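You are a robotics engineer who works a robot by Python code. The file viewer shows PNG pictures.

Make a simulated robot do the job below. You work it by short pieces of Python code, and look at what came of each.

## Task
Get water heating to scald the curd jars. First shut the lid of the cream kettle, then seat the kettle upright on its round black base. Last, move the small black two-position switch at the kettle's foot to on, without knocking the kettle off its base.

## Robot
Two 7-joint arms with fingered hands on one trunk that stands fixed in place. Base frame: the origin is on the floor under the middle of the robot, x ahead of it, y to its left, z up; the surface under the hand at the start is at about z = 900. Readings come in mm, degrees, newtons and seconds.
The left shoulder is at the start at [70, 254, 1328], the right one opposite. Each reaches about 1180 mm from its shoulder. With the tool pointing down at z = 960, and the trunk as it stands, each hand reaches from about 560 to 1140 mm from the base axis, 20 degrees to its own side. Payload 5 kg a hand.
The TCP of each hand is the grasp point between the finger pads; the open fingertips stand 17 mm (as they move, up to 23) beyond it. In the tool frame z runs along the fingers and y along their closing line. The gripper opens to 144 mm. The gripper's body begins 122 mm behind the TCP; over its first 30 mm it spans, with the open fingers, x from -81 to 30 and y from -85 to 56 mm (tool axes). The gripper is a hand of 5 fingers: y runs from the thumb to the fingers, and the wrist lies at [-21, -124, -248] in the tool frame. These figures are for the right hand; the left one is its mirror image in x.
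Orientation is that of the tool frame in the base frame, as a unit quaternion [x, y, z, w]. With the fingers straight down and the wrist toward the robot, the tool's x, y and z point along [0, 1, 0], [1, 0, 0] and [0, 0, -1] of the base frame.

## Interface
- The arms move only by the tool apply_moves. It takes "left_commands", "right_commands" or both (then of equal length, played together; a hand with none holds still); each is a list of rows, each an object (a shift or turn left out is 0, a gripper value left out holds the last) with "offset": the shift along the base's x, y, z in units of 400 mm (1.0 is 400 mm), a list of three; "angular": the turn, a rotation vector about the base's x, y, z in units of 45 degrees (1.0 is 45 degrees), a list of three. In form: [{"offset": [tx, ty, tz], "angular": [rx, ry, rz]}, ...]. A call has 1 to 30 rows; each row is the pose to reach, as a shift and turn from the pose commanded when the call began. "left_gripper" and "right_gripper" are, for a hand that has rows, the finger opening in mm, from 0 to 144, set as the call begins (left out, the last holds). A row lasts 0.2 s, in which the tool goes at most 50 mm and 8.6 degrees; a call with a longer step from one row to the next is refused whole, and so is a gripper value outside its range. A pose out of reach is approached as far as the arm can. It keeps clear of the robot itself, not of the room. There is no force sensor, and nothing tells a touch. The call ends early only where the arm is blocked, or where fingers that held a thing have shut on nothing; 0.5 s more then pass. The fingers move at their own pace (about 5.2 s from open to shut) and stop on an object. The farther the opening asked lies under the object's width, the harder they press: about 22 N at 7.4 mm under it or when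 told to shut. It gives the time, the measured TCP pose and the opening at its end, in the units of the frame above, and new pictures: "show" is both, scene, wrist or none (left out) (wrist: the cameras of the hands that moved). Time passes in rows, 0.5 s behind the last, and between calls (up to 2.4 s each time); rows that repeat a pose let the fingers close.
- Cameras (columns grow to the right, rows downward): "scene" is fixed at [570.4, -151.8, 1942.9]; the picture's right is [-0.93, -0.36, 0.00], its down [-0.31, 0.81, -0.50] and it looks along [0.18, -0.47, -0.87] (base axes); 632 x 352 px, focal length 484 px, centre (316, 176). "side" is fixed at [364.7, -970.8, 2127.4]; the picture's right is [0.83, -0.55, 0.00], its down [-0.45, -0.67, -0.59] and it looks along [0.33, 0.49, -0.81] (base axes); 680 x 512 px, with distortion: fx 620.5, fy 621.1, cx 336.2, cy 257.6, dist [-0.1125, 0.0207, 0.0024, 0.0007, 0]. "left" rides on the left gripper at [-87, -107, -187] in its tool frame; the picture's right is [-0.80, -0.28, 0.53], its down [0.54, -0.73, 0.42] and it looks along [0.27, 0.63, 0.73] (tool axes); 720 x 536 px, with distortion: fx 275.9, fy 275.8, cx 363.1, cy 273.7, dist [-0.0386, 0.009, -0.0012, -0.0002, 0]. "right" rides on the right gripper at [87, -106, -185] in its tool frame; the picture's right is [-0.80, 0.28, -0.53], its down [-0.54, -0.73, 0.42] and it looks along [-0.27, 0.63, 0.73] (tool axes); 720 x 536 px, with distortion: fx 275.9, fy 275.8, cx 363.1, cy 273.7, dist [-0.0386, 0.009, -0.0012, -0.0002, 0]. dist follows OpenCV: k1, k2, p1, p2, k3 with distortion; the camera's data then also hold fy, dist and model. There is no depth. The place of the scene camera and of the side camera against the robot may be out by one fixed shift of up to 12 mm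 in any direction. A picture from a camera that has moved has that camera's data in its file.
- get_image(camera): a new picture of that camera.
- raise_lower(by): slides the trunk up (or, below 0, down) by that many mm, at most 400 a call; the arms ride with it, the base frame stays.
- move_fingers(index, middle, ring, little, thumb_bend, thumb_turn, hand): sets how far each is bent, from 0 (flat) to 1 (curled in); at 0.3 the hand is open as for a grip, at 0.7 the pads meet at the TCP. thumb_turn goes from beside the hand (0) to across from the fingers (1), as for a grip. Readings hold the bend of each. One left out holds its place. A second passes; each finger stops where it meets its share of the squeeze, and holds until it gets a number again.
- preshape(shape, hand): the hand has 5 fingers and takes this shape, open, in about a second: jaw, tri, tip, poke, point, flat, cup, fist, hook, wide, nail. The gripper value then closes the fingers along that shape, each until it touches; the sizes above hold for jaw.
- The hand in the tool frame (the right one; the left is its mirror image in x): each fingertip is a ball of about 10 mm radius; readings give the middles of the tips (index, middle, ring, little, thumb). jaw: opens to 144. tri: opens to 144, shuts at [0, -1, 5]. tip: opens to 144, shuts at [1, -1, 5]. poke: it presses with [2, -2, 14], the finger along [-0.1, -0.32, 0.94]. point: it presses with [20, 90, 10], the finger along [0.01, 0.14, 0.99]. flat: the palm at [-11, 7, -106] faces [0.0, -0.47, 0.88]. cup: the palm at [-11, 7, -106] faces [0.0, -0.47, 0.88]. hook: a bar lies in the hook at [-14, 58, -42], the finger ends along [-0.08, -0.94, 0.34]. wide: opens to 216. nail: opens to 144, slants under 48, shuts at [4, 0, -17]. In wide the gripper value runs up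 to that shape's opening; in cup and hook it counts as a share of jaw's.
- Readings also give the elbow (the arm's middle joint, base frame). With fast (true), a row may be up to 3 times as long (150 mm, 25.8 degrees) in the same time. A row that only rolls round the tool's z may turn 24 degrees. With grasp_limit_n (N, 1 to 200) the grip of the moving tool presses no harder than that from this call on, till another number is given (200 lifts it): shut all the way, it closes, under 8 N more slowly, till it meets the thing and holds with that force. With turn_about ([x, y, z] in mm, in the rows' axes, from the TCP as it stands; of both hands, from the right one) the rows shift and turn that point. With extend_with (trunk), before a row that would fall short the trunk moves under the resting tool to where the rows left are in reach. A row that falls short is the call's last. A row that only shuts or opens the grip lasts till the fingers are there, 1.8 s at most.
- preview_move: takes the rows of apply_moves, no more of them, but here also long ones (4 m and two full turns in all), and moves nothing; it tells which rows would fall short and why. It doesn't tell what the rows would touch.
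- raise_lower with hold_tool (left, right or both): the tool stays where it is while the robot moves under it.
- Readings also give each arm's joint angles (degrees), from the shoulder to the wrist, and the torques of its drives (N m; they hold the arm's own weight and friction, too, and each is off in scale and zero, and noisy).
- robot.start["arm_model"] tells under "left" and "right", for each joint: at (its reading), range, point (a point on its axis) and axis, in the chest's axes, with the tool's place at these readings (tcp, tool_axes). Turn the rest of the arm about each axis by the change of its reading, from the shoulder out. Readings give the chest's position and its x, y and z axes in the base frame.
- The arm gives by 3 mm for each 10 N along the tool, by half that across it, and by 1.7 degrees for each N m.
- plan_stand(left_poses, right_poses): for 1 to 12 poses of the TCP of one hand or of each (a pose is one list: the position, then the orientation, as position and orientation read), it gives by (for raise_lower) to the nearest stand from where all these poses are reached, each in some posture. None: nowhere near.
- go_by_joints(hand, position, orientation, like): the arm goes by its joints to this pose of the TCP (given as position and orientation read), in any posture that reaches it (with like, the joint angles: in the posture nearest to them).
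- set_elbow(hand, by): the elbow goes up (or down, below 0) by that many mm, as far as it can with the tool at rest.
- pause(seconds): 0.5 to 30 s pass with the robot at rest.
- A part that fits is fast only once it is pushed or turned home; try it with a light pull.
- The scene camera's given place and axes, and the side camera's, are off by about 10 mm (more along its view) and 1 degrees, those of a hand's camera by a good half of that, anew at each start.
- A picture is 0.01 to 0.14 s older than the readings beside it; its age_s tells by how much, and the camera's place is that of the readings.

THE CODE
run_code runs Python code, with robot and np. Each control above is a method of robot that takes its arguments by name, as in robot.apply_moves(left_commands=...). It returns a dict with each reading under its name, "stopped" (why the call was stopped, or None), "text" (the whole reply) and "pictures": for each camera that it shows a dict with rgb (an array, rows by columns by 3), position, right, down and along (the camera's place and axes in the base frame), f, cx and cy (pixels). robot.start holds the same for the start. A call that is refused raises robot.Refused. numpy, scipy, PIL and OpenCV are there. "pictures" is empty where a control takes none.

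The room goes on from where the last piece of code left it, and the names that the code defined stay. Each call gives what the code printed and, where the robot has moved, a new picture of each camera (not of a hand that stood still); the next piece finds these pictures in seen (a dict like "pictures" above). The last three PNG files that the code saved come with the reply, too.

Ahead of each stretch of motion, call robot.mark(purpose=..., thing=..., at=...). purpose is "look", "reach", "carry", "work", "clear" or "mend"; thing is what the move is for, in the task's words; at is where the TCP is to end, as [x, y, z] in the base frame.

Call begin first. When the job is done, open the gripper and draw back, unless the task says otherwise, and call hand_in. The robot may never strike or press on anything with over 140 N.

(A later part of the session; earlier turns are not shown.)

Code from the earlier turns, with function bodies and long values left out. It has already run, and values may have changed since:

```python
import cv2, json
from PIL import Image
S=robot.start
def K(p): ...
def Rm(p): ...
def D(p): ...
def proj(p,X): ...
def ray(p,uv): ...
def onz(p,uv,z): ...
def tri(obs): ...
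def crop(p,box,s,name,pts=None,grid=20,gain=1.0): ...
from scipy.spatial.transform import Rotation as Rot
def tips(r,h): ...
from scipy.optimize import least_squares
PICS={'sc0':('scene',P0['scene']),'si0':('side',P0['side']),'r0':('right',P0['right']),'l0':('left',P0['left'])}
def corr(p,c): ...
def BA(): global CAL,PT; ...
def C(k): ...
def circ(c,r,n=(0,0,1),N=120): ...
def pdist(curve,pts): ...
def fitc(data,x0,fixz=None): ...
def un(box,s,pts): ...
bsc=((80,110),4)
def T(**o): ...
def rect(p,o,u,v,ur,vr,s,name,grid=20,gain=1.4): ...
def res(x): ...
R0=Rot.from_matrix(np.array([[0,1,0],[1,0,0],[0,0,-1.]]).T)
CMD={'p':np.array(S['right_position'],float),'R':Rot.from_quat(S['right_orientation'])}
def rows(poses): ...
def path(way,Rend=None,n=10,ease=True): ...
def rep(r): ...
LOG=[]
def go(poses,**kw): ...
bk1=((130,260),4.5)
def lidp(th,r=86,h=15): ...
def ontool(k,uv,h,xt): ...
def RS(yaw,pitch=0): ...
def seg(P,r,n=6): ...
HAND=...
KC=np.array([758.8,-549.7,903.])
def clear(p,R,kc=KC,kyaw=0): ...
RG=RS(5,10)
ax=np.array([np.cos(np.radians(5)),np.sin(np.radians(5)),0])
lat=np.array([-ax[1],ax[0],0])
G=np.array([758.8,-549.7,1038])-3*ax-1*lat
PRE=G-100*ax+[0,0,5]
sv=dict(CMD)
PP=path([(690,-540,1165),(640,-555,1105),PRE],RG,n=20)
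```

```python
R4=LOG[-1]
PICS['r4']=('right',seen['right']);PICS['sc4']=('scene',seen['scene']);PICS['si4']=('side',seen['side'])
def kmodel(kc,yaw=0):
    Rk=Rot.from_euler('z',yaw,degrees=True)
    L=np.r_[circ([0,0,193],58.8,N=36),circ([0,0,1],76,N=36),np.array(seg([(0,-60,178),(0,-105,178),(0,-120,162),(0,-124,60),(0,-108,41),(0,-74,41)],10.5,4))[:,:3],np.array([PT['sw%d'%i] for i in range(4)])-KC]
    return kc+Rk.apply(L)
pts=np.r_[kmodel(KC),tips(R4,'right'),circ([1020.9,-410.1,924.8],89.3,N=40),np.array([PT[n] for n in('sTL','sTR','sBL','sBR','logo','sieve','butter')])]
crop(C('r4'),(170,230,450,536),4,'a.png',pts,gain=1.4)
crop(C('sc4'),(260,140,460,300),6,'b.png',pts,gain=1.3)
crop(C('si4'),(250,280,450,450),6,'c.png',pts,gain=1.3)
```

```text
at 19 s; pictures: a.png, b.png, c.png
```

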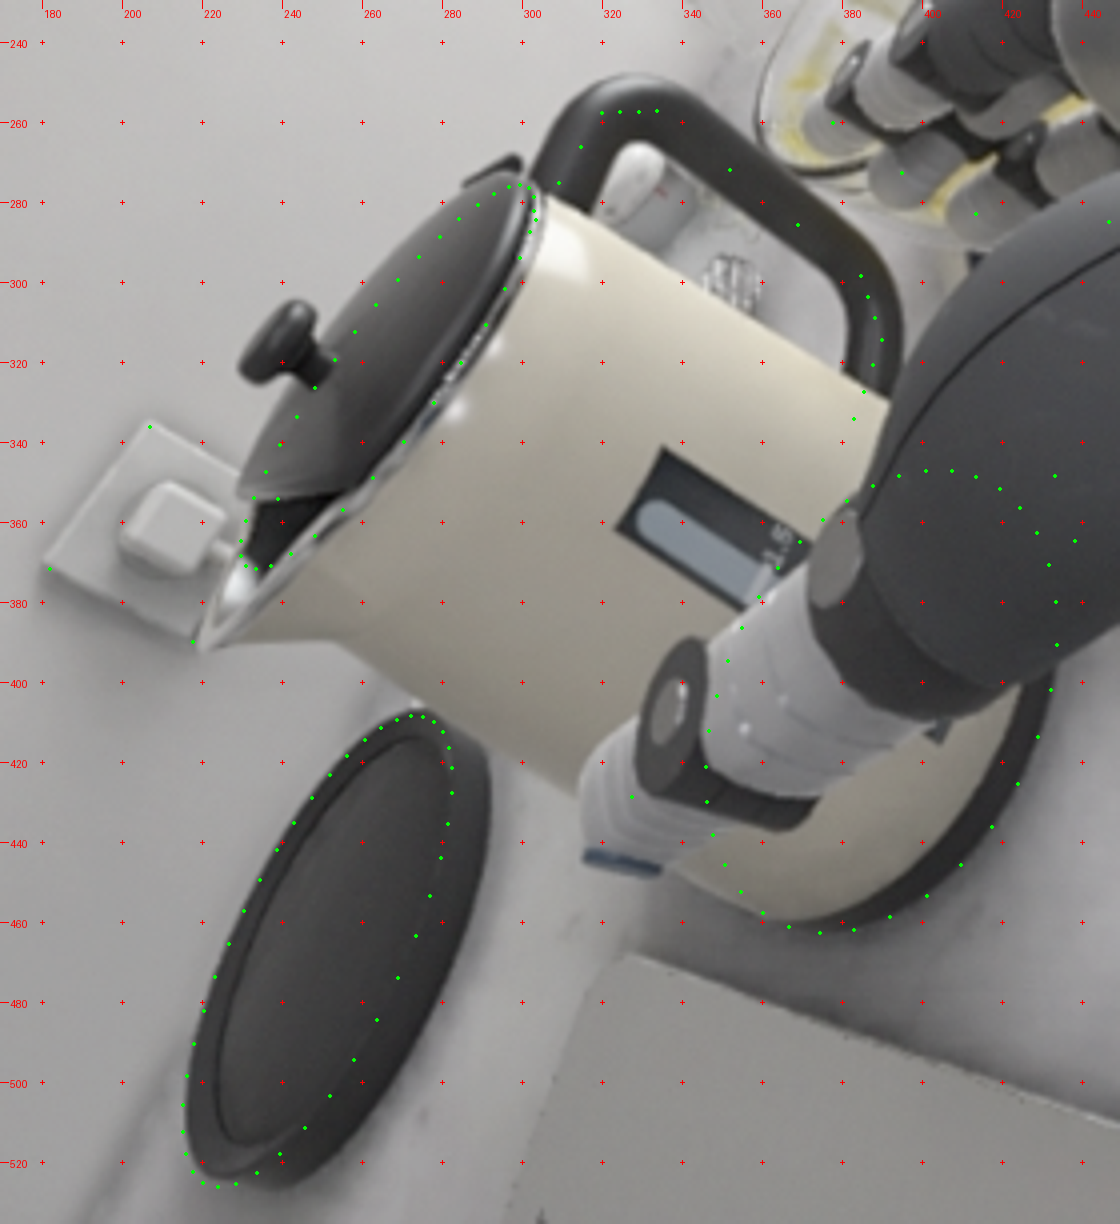

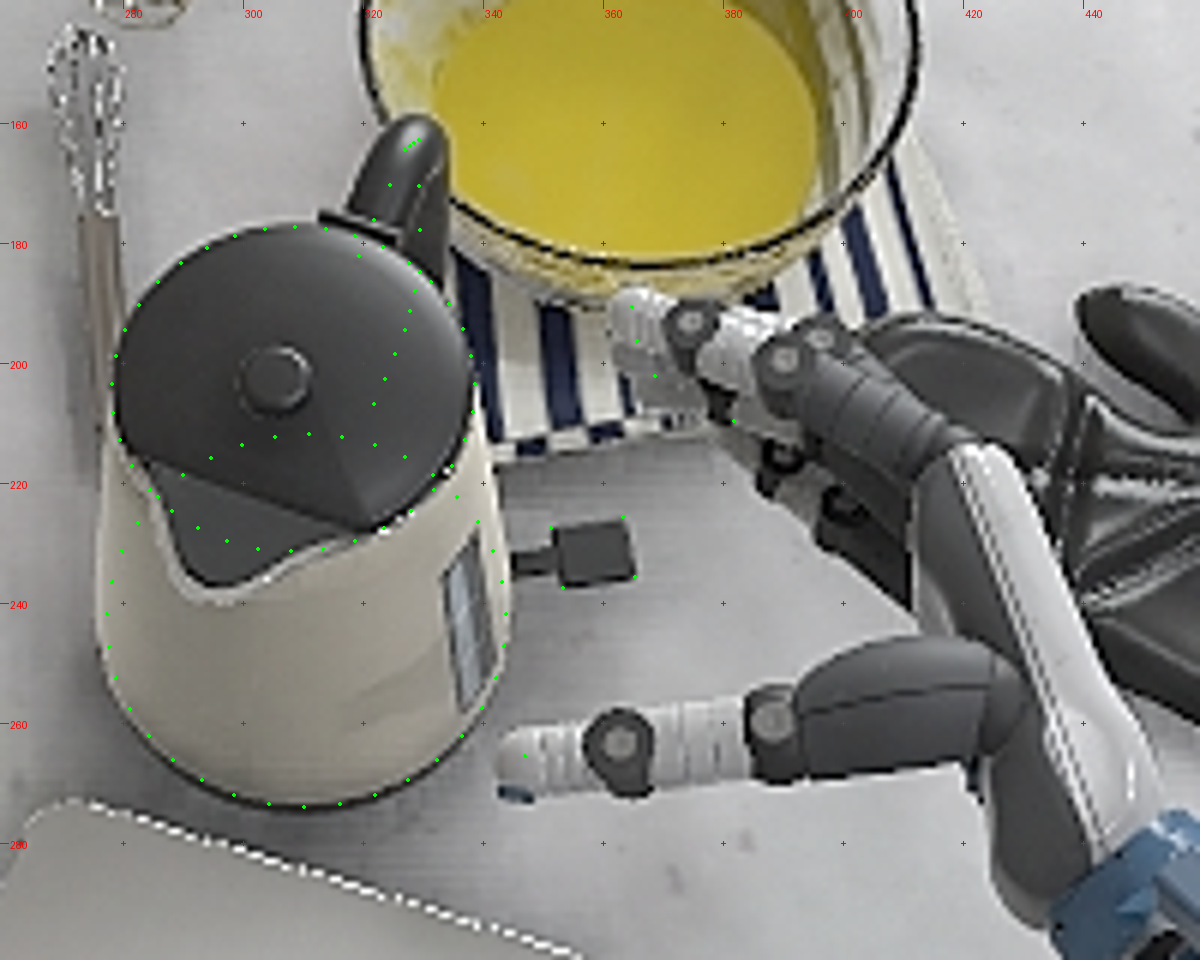

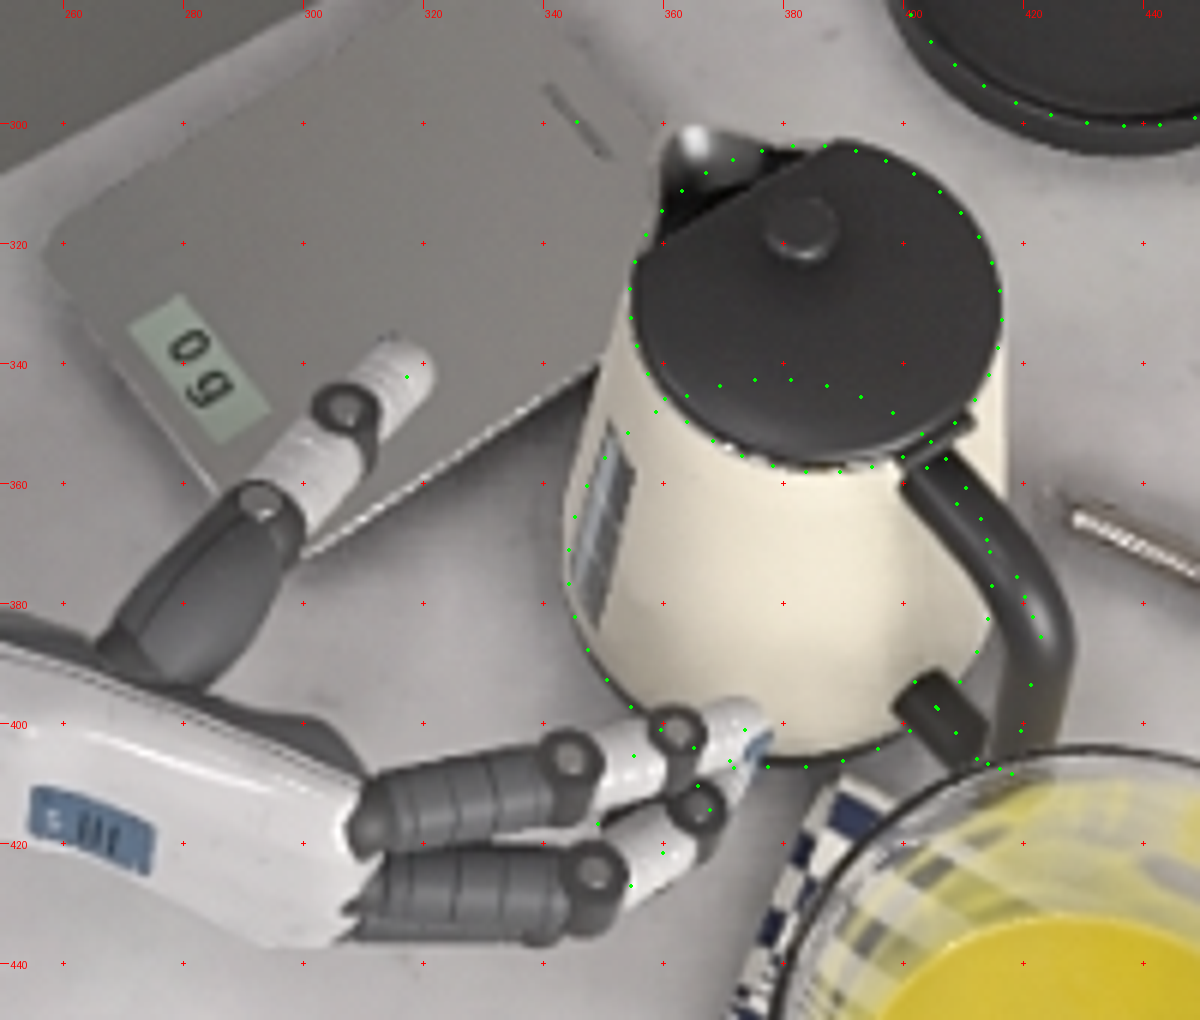

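```python
robot.mark(purpose='reach',thing='cream kettle',at=G.round(1).tolist())
r=robot.raise_lower(by=150,hold_tool='both');print(r['text'])
```

```text
clock: 22.6
left_position: [660.5, -100.2, 1388.0]
left_orientation: [0.707, 0.707, 0.001, -0.001]
left_gripper_width: 143.7
left_shape: jaw
left_bend: [0.3, 0.3, 0.3, 0.3, 0.3, 0.97]
left_fingertips: [[-8.4, 81.0, 4.9], [15.7, 81.4, 6.2], [39.0, 82.7, 0.1], [61.0, 79.9, -26.0], [0.1, -83.4, 2.8]]
left_joint angles: [88.3, 12.7, -67.6, 107.6, 55.5, -110.3, 80.8]
left_joint torques: [24.21, 4.6, 26.38, 0.57, -4.02, -0.44, 0.66]
left_elbow: [534.4, 326.5, 1479.2]
right_position: [656.3, -558.3, 1044.5]
right_orientation: [0.765, 0.035, 0.642, -0.03]
right_gripper_width: 136.3
right_shape: jaw
right_bend: [0.31, 0.3, 0.3, 0.3, 0.32, 0.97]
right_fingertips: [[8.2, 81.8, 4.2], [-16.1, 82.3, 4.9], [-39.4, 81.9, 0.6], [-62.0, 80.5, -26.9], [0.2, -82.9, 3.2]]
right_joint angles: [-13.1, 2.6, 24.6, 112.7, -20.3, -21.9, 111.9]
right_joint torques: [13.22, 9.91, 2.65, 21.57, -1.18, 2.27, -0.37]
right_elbow: [-4.0, -290.3, 1016.0]
trunk travel left (down, up): [-576.0, 364.0]
chest position: [7.7, -1.7, 1477.4]
chest axes: [[1.0, 0.0, -0.0043], [0.0, 1.0, 0.0014], [0.0043, -0.0014, 1.0]]
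at 23 s; pictures: scene, side
```

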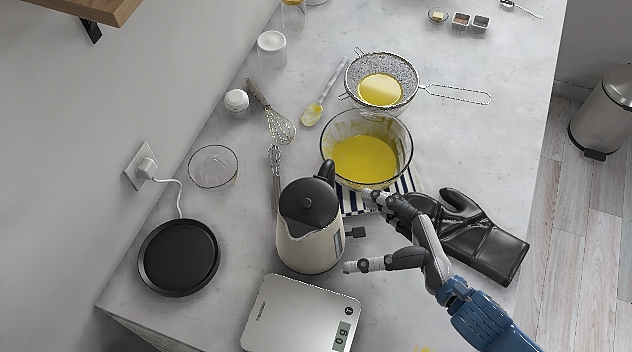

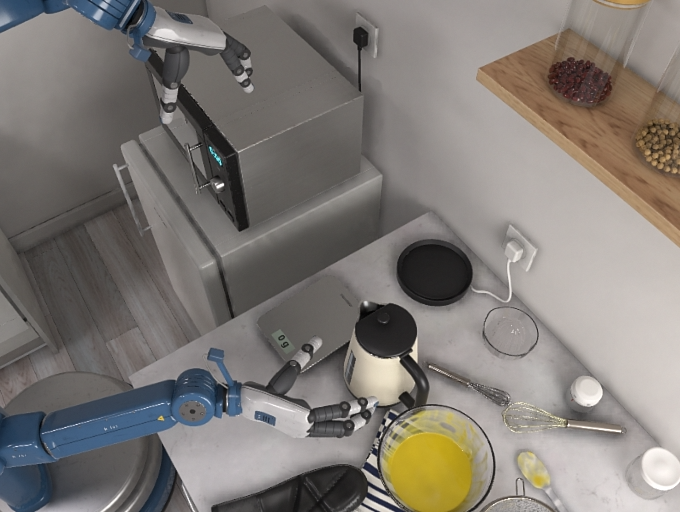

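```python
robot.mark(purpose='reach',thing='cream kettle',at=G.round(1).tolist())
Gc=G+[0,-1.3,-1]
r=go(path([Gc],RG,n=7),right_gripper=144)
print(clear(np.array(r['right_position']),Rot.from_quat(r['right_orientation'])))
RFREE=r
if not r['stopped'] and np.linalg.norm(np.array(r['right_position'])-G)<4:
    r=go([(Gc,RG)],right_gripper=105,show='both')
```

```text
stopped: None t 25.5
  position [754.9, -547.7, 1038.1]
  orientation [0.765, 0.035, 0.642, -0.03]
  gripper_width 136.3
  bend [0.31, 0.3, 0.3, 0.3, 0.32, 0.97]
  fingertips [[8.2, 81.8, 4.2], [-16.1, 82.3, 4.9], [-39.4, 81.9, 0.6], [-62.0, 80.5, -26.9], [0.2, -82.9, 3.2]]
  joint angles [-1.0, 1.8, 22.8, 102.0, -25.0, -21.8, 110.9]
  joint torques [25.45, 10.12, 0.23, 21.91, -1.2, 2.52, -0.41]
  elbow [94.5, -281.9, 1009.7]
  cmd [ 755.9 -552.3 1037. ] chest [7.6, -1.2, 1477.6]
[('idx-body', -0.3), ('ring-body', 2.8), ('mid-body', 3.2), ('lit-body', 5.4), ('th-body', 6.4)]
stopped: None t 27.1
  position [755.1, -547.9, 1038.4]
  orientation [0.766, 0.036, 0.641, -0.031]
  gripper_width 121.3
  bend [0.36, 0.34, 0.33, 0.38, 0.37, 0.98]
  fingertips [[7.9, 71.3, 4.3], [-16.0, 75.5, 4.9], [-38.9, 77.0, 0.5], [-60.5, 70.2, -21.0], [-0.1, -70.6, 4.3]]
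  joint angles [-1.1, 2.1, 22.6, 102.0, -24.7, -21.8, 110.8]
  joint torques [23.32, 9.43, -1.87, 21.33, -0.69, 2.42, -0.26]
  elbow [91.4, -285.0, 1011.5]
  cmd [ 755.9 -552.3 1037. ] chest [7.5, -1.4, 1478.1]
at 27 s; pictures: scene, right, side
```

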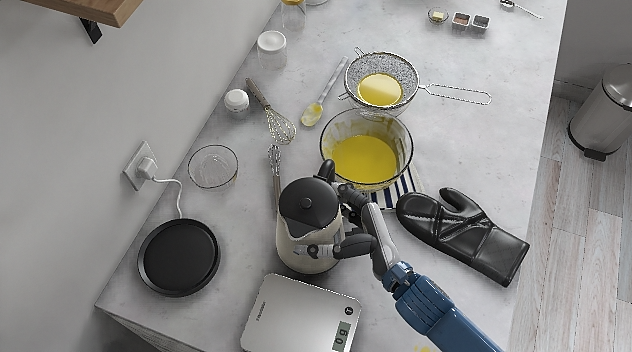

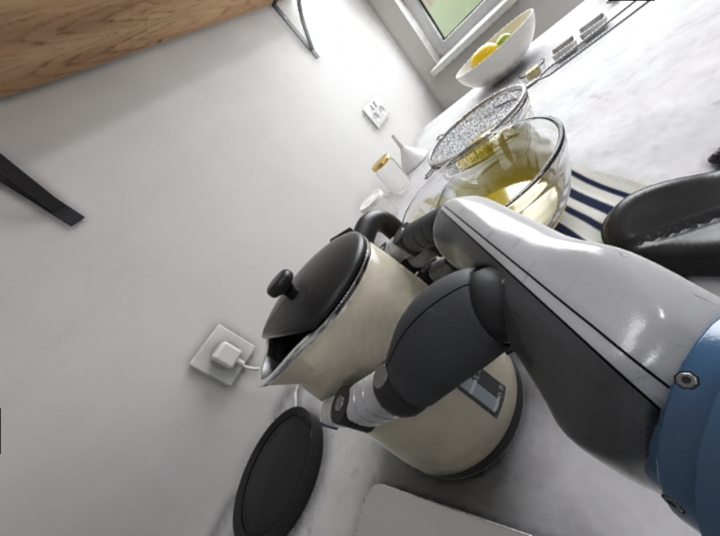

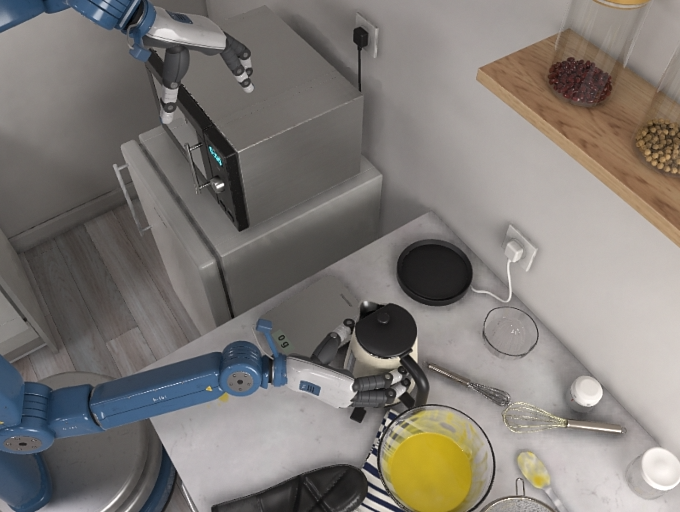

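```python
R5=LOG[-1]
PICS['r5']=('right',seen['right']);PICS['sc5']=('scene',seen['scene']);PICS['si5']=('side',seen['side'])
robot.mark(purpose='carry',thing='cream kettle',at=[1017,-409,1053])
r=go([(Gc+d,RG) for d in np.array([(0,0,3),(0,1,8),(1,2,14),(3,4,21),(5,6,27),(6,7,30)])],show='both')
R6=r
for a,b in(('r6','right'),('sc6','scene'),('si6','side')): PICS[a]=(b,r['pictures'][b])
crop(C('r5'),(230,190,540,500),3,'a.png',kmodel(KC),gain=1.4)
crop(C('r6'),(230,190,540,500),3,'b.png',kmodel(KC+np.array(r['right_position'])-R5['right_position']),gain=1.4)
```

```text
stopped: None t 29.6
  position [761.4, -543.0, 1068.9]
  orientation [0.765, 0.034, 0.642, -0.029]
  gripper_width 120.1
  bend [0.36, 0.35, 0.35, 0.4, 0.38, 0.98]
  fingertips [[5.6, 70.8, 4.5], [-17.0, 72.9, 4.8], [-40.6, 74.6, 0.4], [-60.8, 66.0, -20.8], [0.3, -70.0, 4.5]]
  joint angles [-0.4, 2.6, 21.3, 105.4, -24.4, -26.3, 110.2]
  joint torques [36.86, 14.26, 1.09, 31.85, -1.59, 5.04, 0.15]
  elbow [98.4, -285.7, 1007.2]
  cmd [ 761.9 -545.3 1067. ] chest [9.2, -3.2, 1477.4]
Traceback (most recent call last):
  File "code23", line 7, in <module>
    for a,b in(('r6','right'),('sc6','scene'),('si6','side')): PICS[a]=(b,r['pictures'][b])
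                                                                          ~~~~~~~~~~~~~^^^
KeyError: 'side'
at 30 s; pictures: scene, right, side
```

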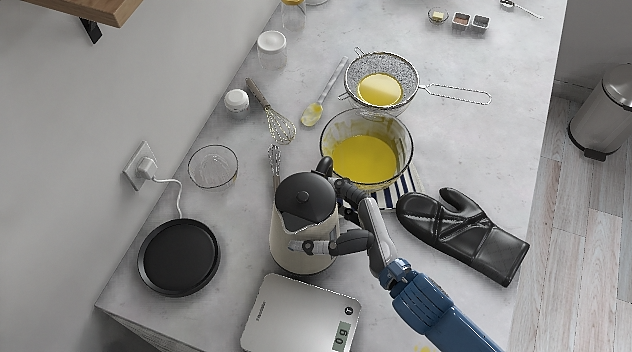

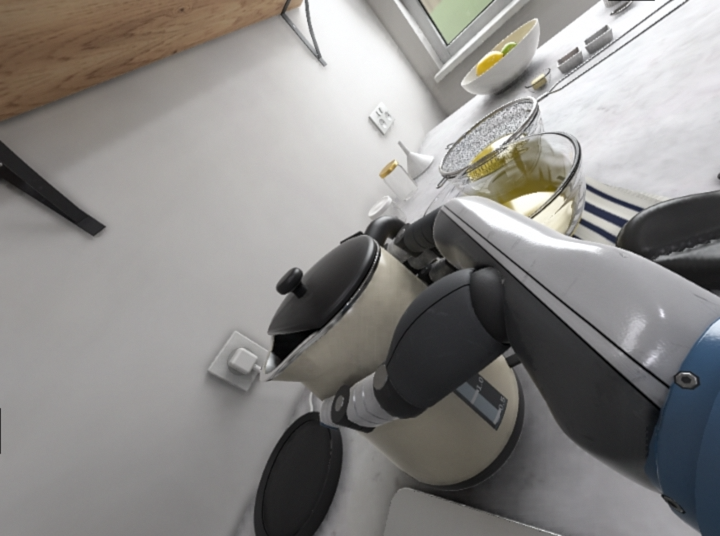

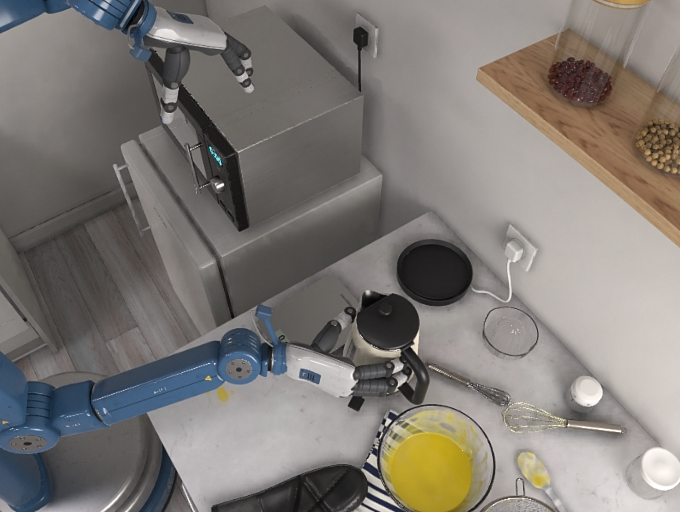

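```python
PICS['si6']=('side',seen['side']);PICS['r6b']=('right',seen['right']);PICS['sc6']=('scene',seen['scene'])
PICS['l6']=('left',robot.get_image(camera='left')['pictures']['left'])
dK=np.array(R6['right_position'])-R5['right_position']
crop(C('r5'),(240,200,540,500),4,'a.png',kmodel(KC),gain=1.5)
crop(C('r6b'),(240,200,540,500),4,'b.png',kmodel(KC+dK),gain=1.5)
def multi(specs,name,pts=None,gain=1.4):
    ims=[]
    for k,box,s in specs: crop(C(k),box,s,'/tmp/t.bmp',pts,gain=gain);ims.append(Image.open('/tmp/t.bmp').copy())
    W=Image.new('RGB',(sum(i.width for i in ims),max(i.height for i in ims)));x=0
    for i in ims: W.paste(i,(x,0));x+=i.width
    W.save(name)
multi([('sc6',(255,145,355,285),6),('si6',(335,280,440,420),6),('l6',(600,110,720,280),4)],'c.png',kmodel(KC+dK))
```

```text
at 30 s; pictures: a.png, b.png, c.png
```

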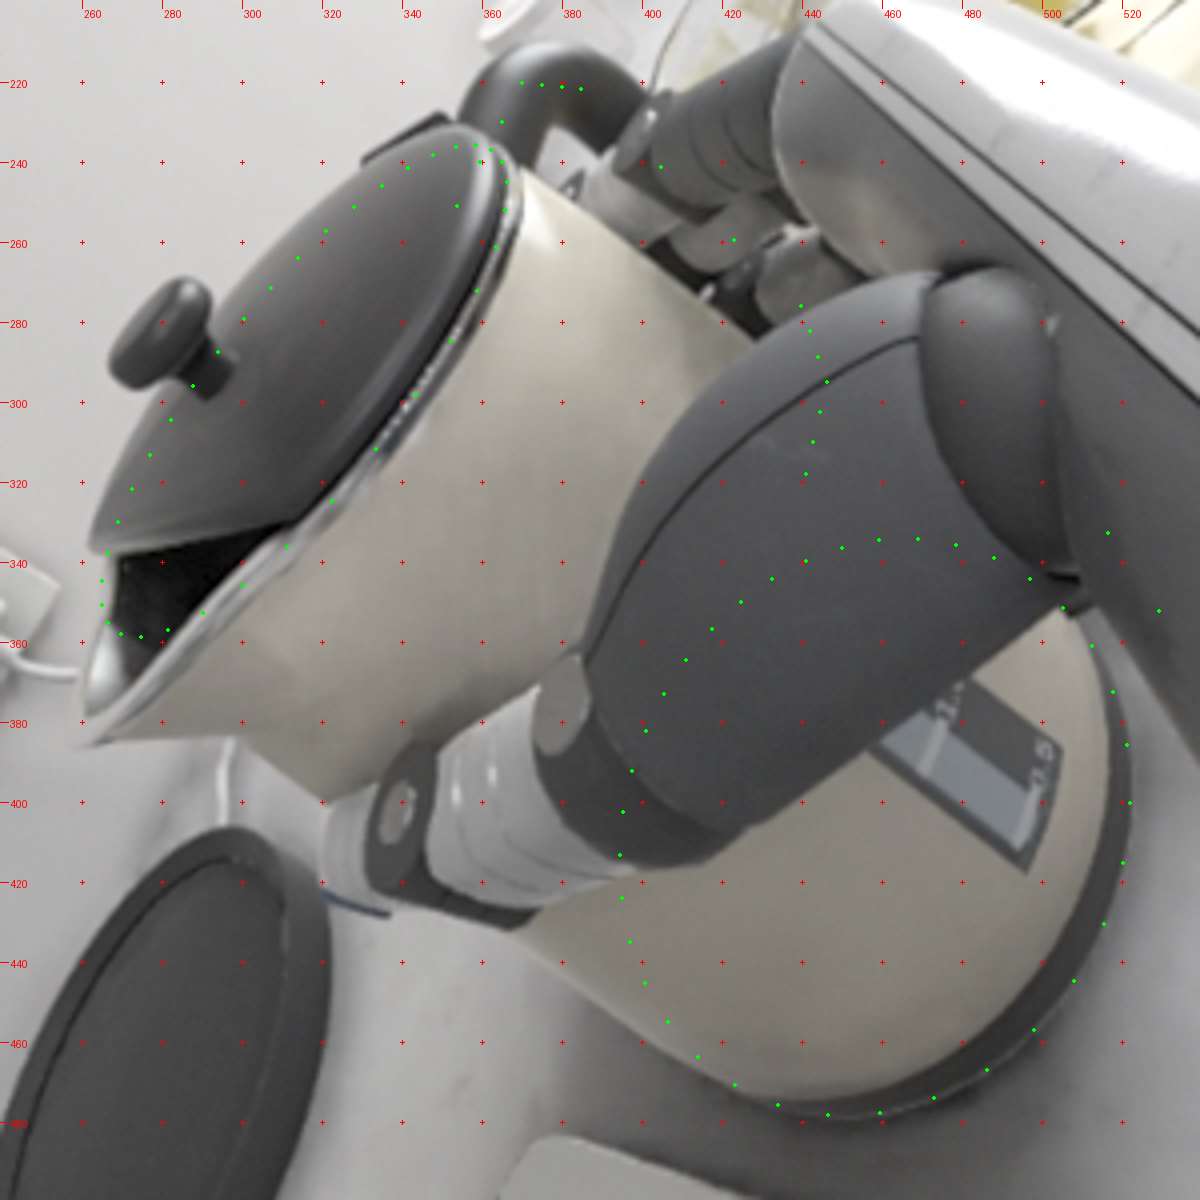

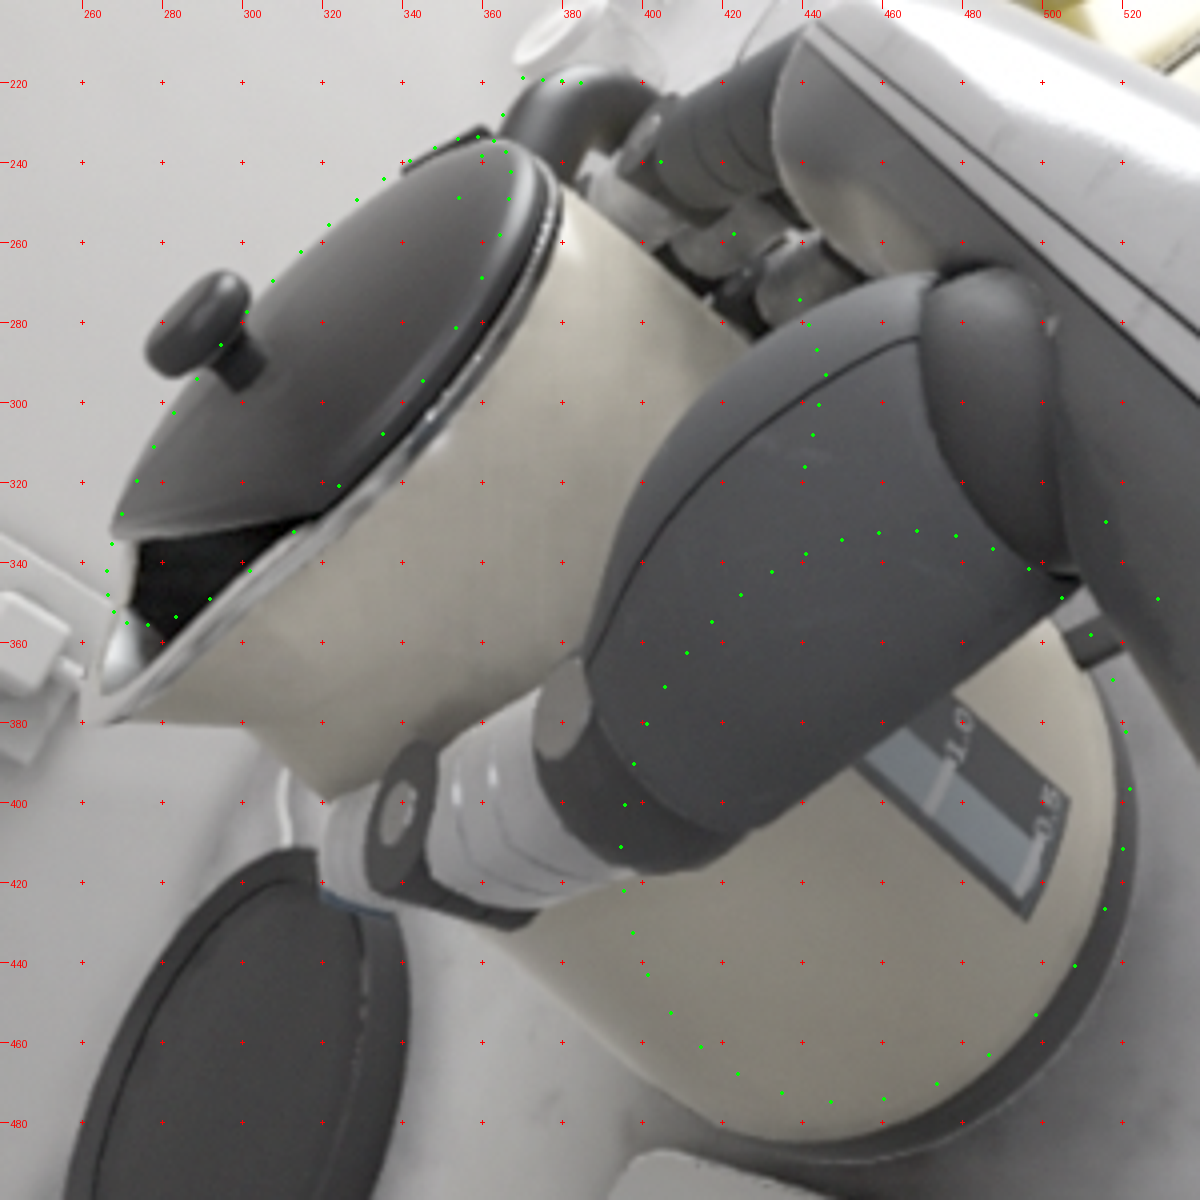

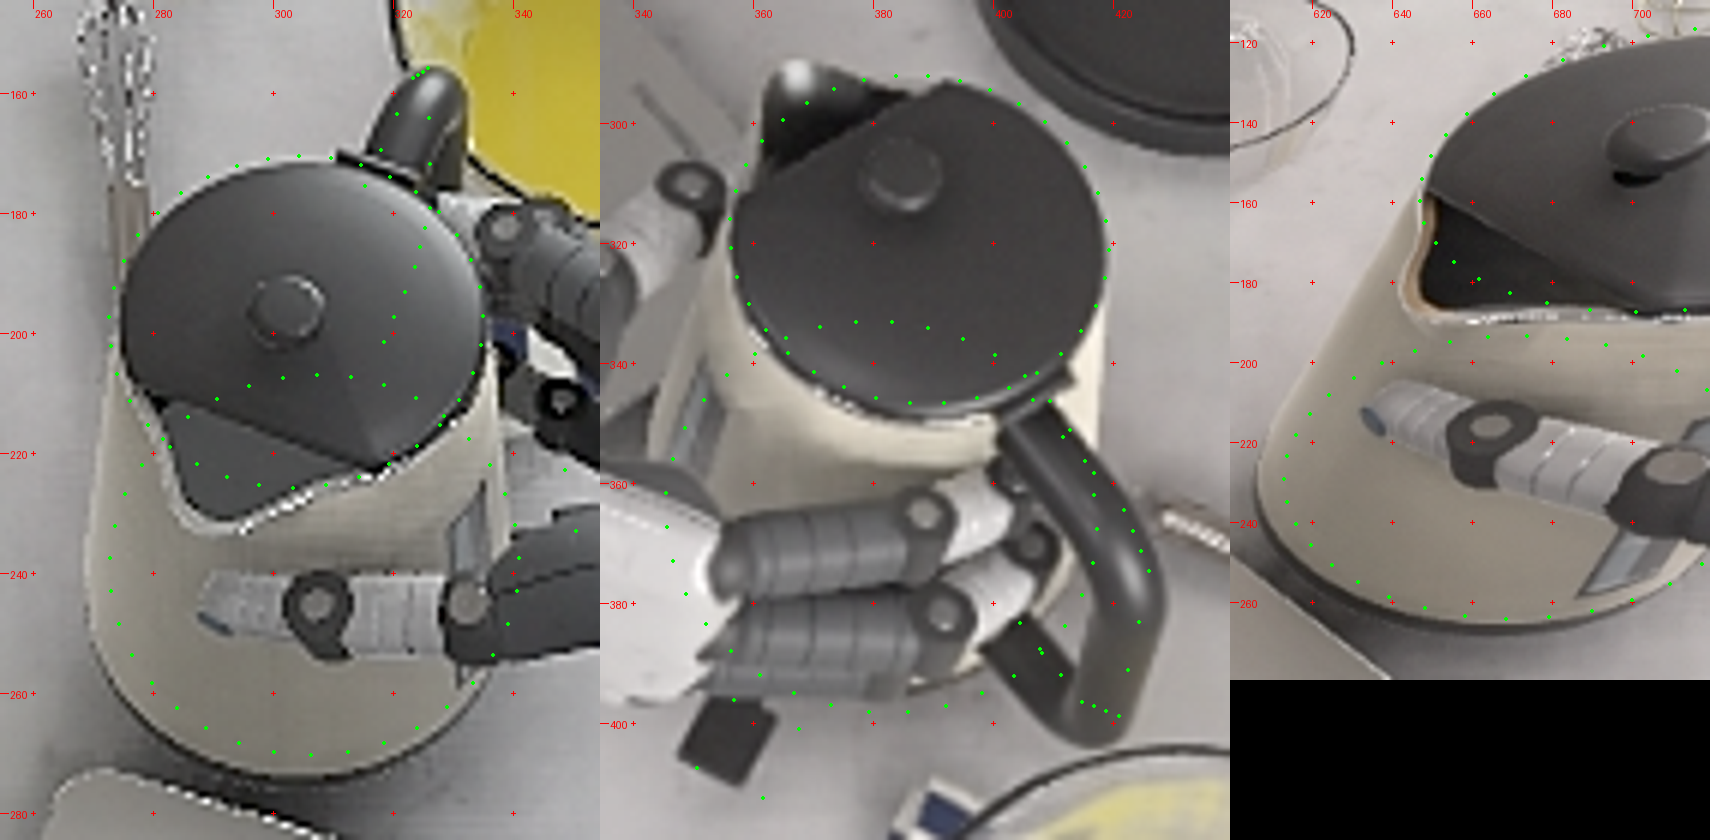

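```python
def near(k,uv,X):
    c=C(k);d=ray(c,np.array(uv,float));return c['position']+d*((np.array(X,float)-c['position'])@d)-KC
u=lambda p:un((240,200),4,[p])[0]
LMr={'knob':near('r5',u((161,333)),(759,-533,1121)),'hl':near('r5',u((361,160)),(773,-611,1101)),'hr':near('r5',u((442,112)),(745,-611,1103)),
'lf':near('r5',u((89,545)),(800,-508,1100)),'ln':near('r5',u((300,519)),(718,-508,1097)),'sr':near('r5',u((238,737)),(759,-488,1068)),
'w1':near('r5',u((1027,874)),(685,-538,930)),'w2':near('r5',u((1063,748)),(685,-562,930))}
us=lambda p:un((260,140),6,[p])[0];ui=lambda p:un((250,280),6,[p])[0]
LMs={'knob':near('sc4',us((275,381)),(759,-533,1123)),'hl':near('sc4',us((320,215)),(773,-611,1101)),'sp':near('sc4',us((208,600)),(759,-472,1096))}
LMi={'knob':near('si4',ui((802,228)),(759,-533,1123)),'hl':near('si4',ui((970,420)),(773,-611,1101)),'sw1':near('si0',(360,422.5),PT['sw1']),'sw2':near('si0',(349.5,417),PT['sw2'])}
def kfit(ptobs,footobs,x0):
    def res(x):
        R=Rot.from_rotvec(x[3:],degrees=True);r=[]
        for k,X,uv in ptobs: r+=list(proj(C(k),x[:3]+R.apply(X))[0]-uv)
        cc=x[:3]+R.apply(circ([0,0,1],76.4))
        for k,v in footobs.items(): r+=list(pdist(proj(C(k),cc),np.array(v)))
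        return np.array(r)
    o=least_squares(res,np.r_[x0,0,0,0]);print('kettle foot centre',o.x[:3].round(1),'rotvec',o.x[3:].round(1),'res',np.abs(o.fun).mean().round(2),np.abs(o.fun).max().round(2));return o.x
aft={'knob':(198,324),'hl':(402,170),'hr':(482,126),'lf':(112,530),'ln':(325,513),'sr':(245,727),'w1':(1027,922),'w2':(1071,797)}
po=[('r6b',LMr[n],u(p)) for n,p in aft.items()]
po+=[('sc6',LMs[n],un((255,145),6,[p])[0]) for n,p in {'knob':(286,312),'hl':(338,155),'sp':(212,532)}.items()]
po+=[('si6',LMi[n],un((335,280),6,[p])[0]) for n,p in {'knob':(303,175),'hl':(470,377),'sw1':(142,787),'sw2':(78,757)}.items()]
fo={'sc6':un((255,145),6,[(130,725),(200,770),(290,787),(380,770),(450,720)]),'l6':un((600,110),4,[(55,552),(120,600),(200,627),(290,635),(390,617)]),'r6b':[u(p) for p in [(830,1163),(950,1137),(1050,1060),(1120,940),(1138,820)]]}
K6=kfit(po,fo,KC+dK)
def track(a,b,pts):
    ga=cv2.cvtColor(PICS[a][1]['rgb'],cv2.COLOR_RGB2GRAY);gb=cv2.cvtColor(PICS[b][1]['rgb'],cv2.COLOR_RGB2GRAY)
    p=np.array(pts,np.float32).reshape(-1,1,2);q,st,_=cv2.calcOpticalFlowPyrLK(ga,gb,p,None,winSize=(17,17),maxLevel=1);return q.reshape(-1,2)
p6=np.array([u(p) for p in aft.values()]);print((p6-track('r6b','r6',p6)).round(2).tolist())
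```

```text
kettle foot centre [ 766.2 -533.2  928.7] rotvec [ 3.8 -0.7 -1.1] res 0.45 2.38
[[-0.08, -0.46], [-0.41, -0.06], [-0.14, -0.1], [-0.41, 0.19], [-0.26, 0.38], [-1.99, 0.19], [0.08, 0.19], [0.45, -0.17]]
at 30 s; pictures: none, as the robot has not moved
```

```python
BC=np.array([1020.9,-410.4,918.5])
def target(Kp,foot):
    dR=Rot.from_rotvec([-Kp[3],-Kp[4],0],degrees=True)
    return np.array(foot)+dR.apply(CMD['p']-Kp[:3]),dR*CMD['R']
pH,RH=target(K6,BC+[0,0,24])
robot.mark(purpose='carry',thing='cream kettle',at=(pH-[0,0,24]).round(1).tolist())
p0=CMD['p'].copy()
PP=path([p0+[22,18,16],(p0+pH)/2+[0,8,20],pH+[-22,-10,10],pH],RH,n=16)
print(robot.preview_move(right_commands=rows(PP))['text'])
R7=go(PP)
```

```text
every row is in reach
right fingertips at the last pose, as now bent (base frame): [[1029.0, -481.0, 1092.0], [1025.0, -485.0, 1070.0], [1016.0, -488.0, 1048.0], [992.0, -483.0, 1032.0], [1015.0, -341.0, 1077.0]]
stopped: None t 34.1
  position [1019.0, -411.4, 1082.1]
  orientation [0.771, 0.053, 0.635, -0.006]
  gripper_width 122.3
  bend [0.37, 0.35, 0.35, 0.39, 0.37, 0.99]
  fingertips [[5.6, 69.9, 5.8], [-17.1, 71.9, 5.7], [-40.6, 74.6, 0.4], [-59.5, 67.9, -21.7], [-0.8, -70.4, 4.1]]
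  joint angles [28.1, 8.5, -5.7, 70.1, -59.0, -37.9, 149.6]
  joint torques [64.78, 7.71, 2.94, 31.41, -5.08, 2.15, 0.12]
  elbow [319.8, -317.9, 1082.7]
  cmd [1018.4 -413.2 1081.3] chest [10.8, -1.6, 1478.0]
at 34 s; pictures: scene, right, side
```

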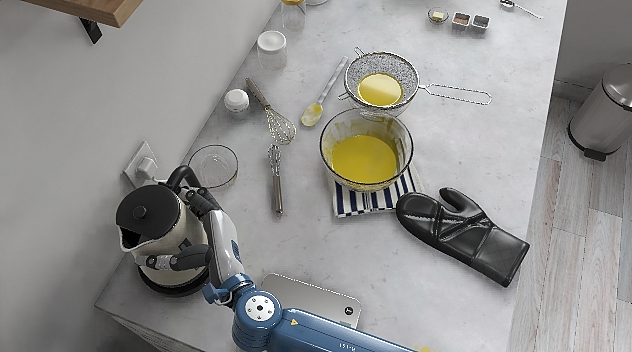

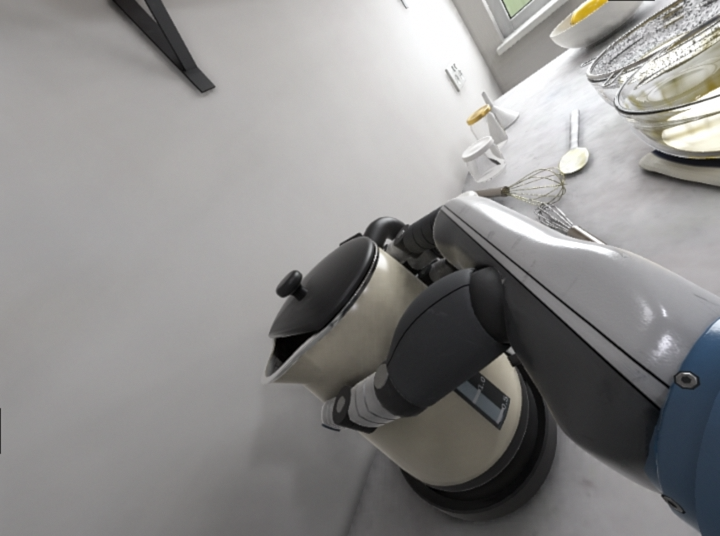

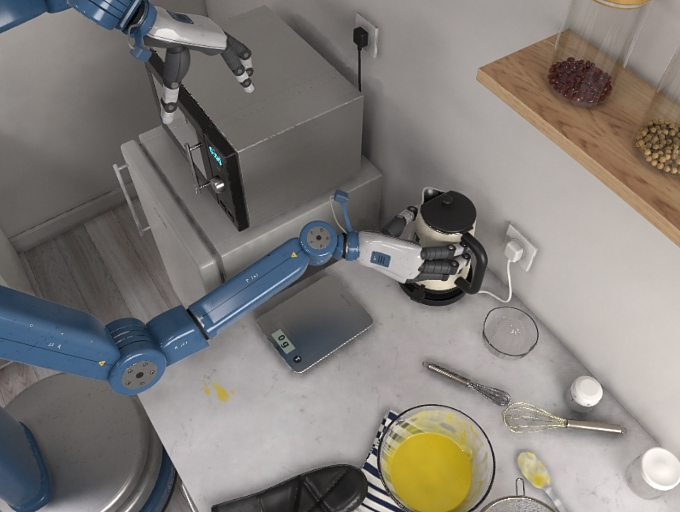

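```python
def grab(n):
    for a,b in(('r','right'),('sc','scene'),('si','side'),('l','left')): PICS[a+n]=(b,robot.get_image(camera=b)['pictures'][b])
grab('7')
p7=track('r6b','r7',p6);print((p7-p6).round(1).tolist())
pts=np.r_[kmodel(BC+[0,0,24],-1.1),circ([1020.9,-410.1,924.8],89.3,N=60),circ([1020.9,-410.1,903],88.5,N=30)]
crop(C('r7'),(240,200,570,530),4,'a.png',pts,gain=1.8)
multi([('sc7',(105,160,230,305),6),('si7',(390,180,495,315),6)],'b.png',pts,gain=1.8)
crop(C('l7'),(450,60,640,250),6,'c.png',pts,gain=1.8)
```

```text
[[-0.1, 2.3], [-1.1, 1.7], [-1.0, 1.4], [0.6, 3.2], [-0.7, 2.2], [-35.1, -35.3], [2.9, -0.4], [2.7, -0.7]]
at 34 s; pictures: a.png, b.png, c.png
```

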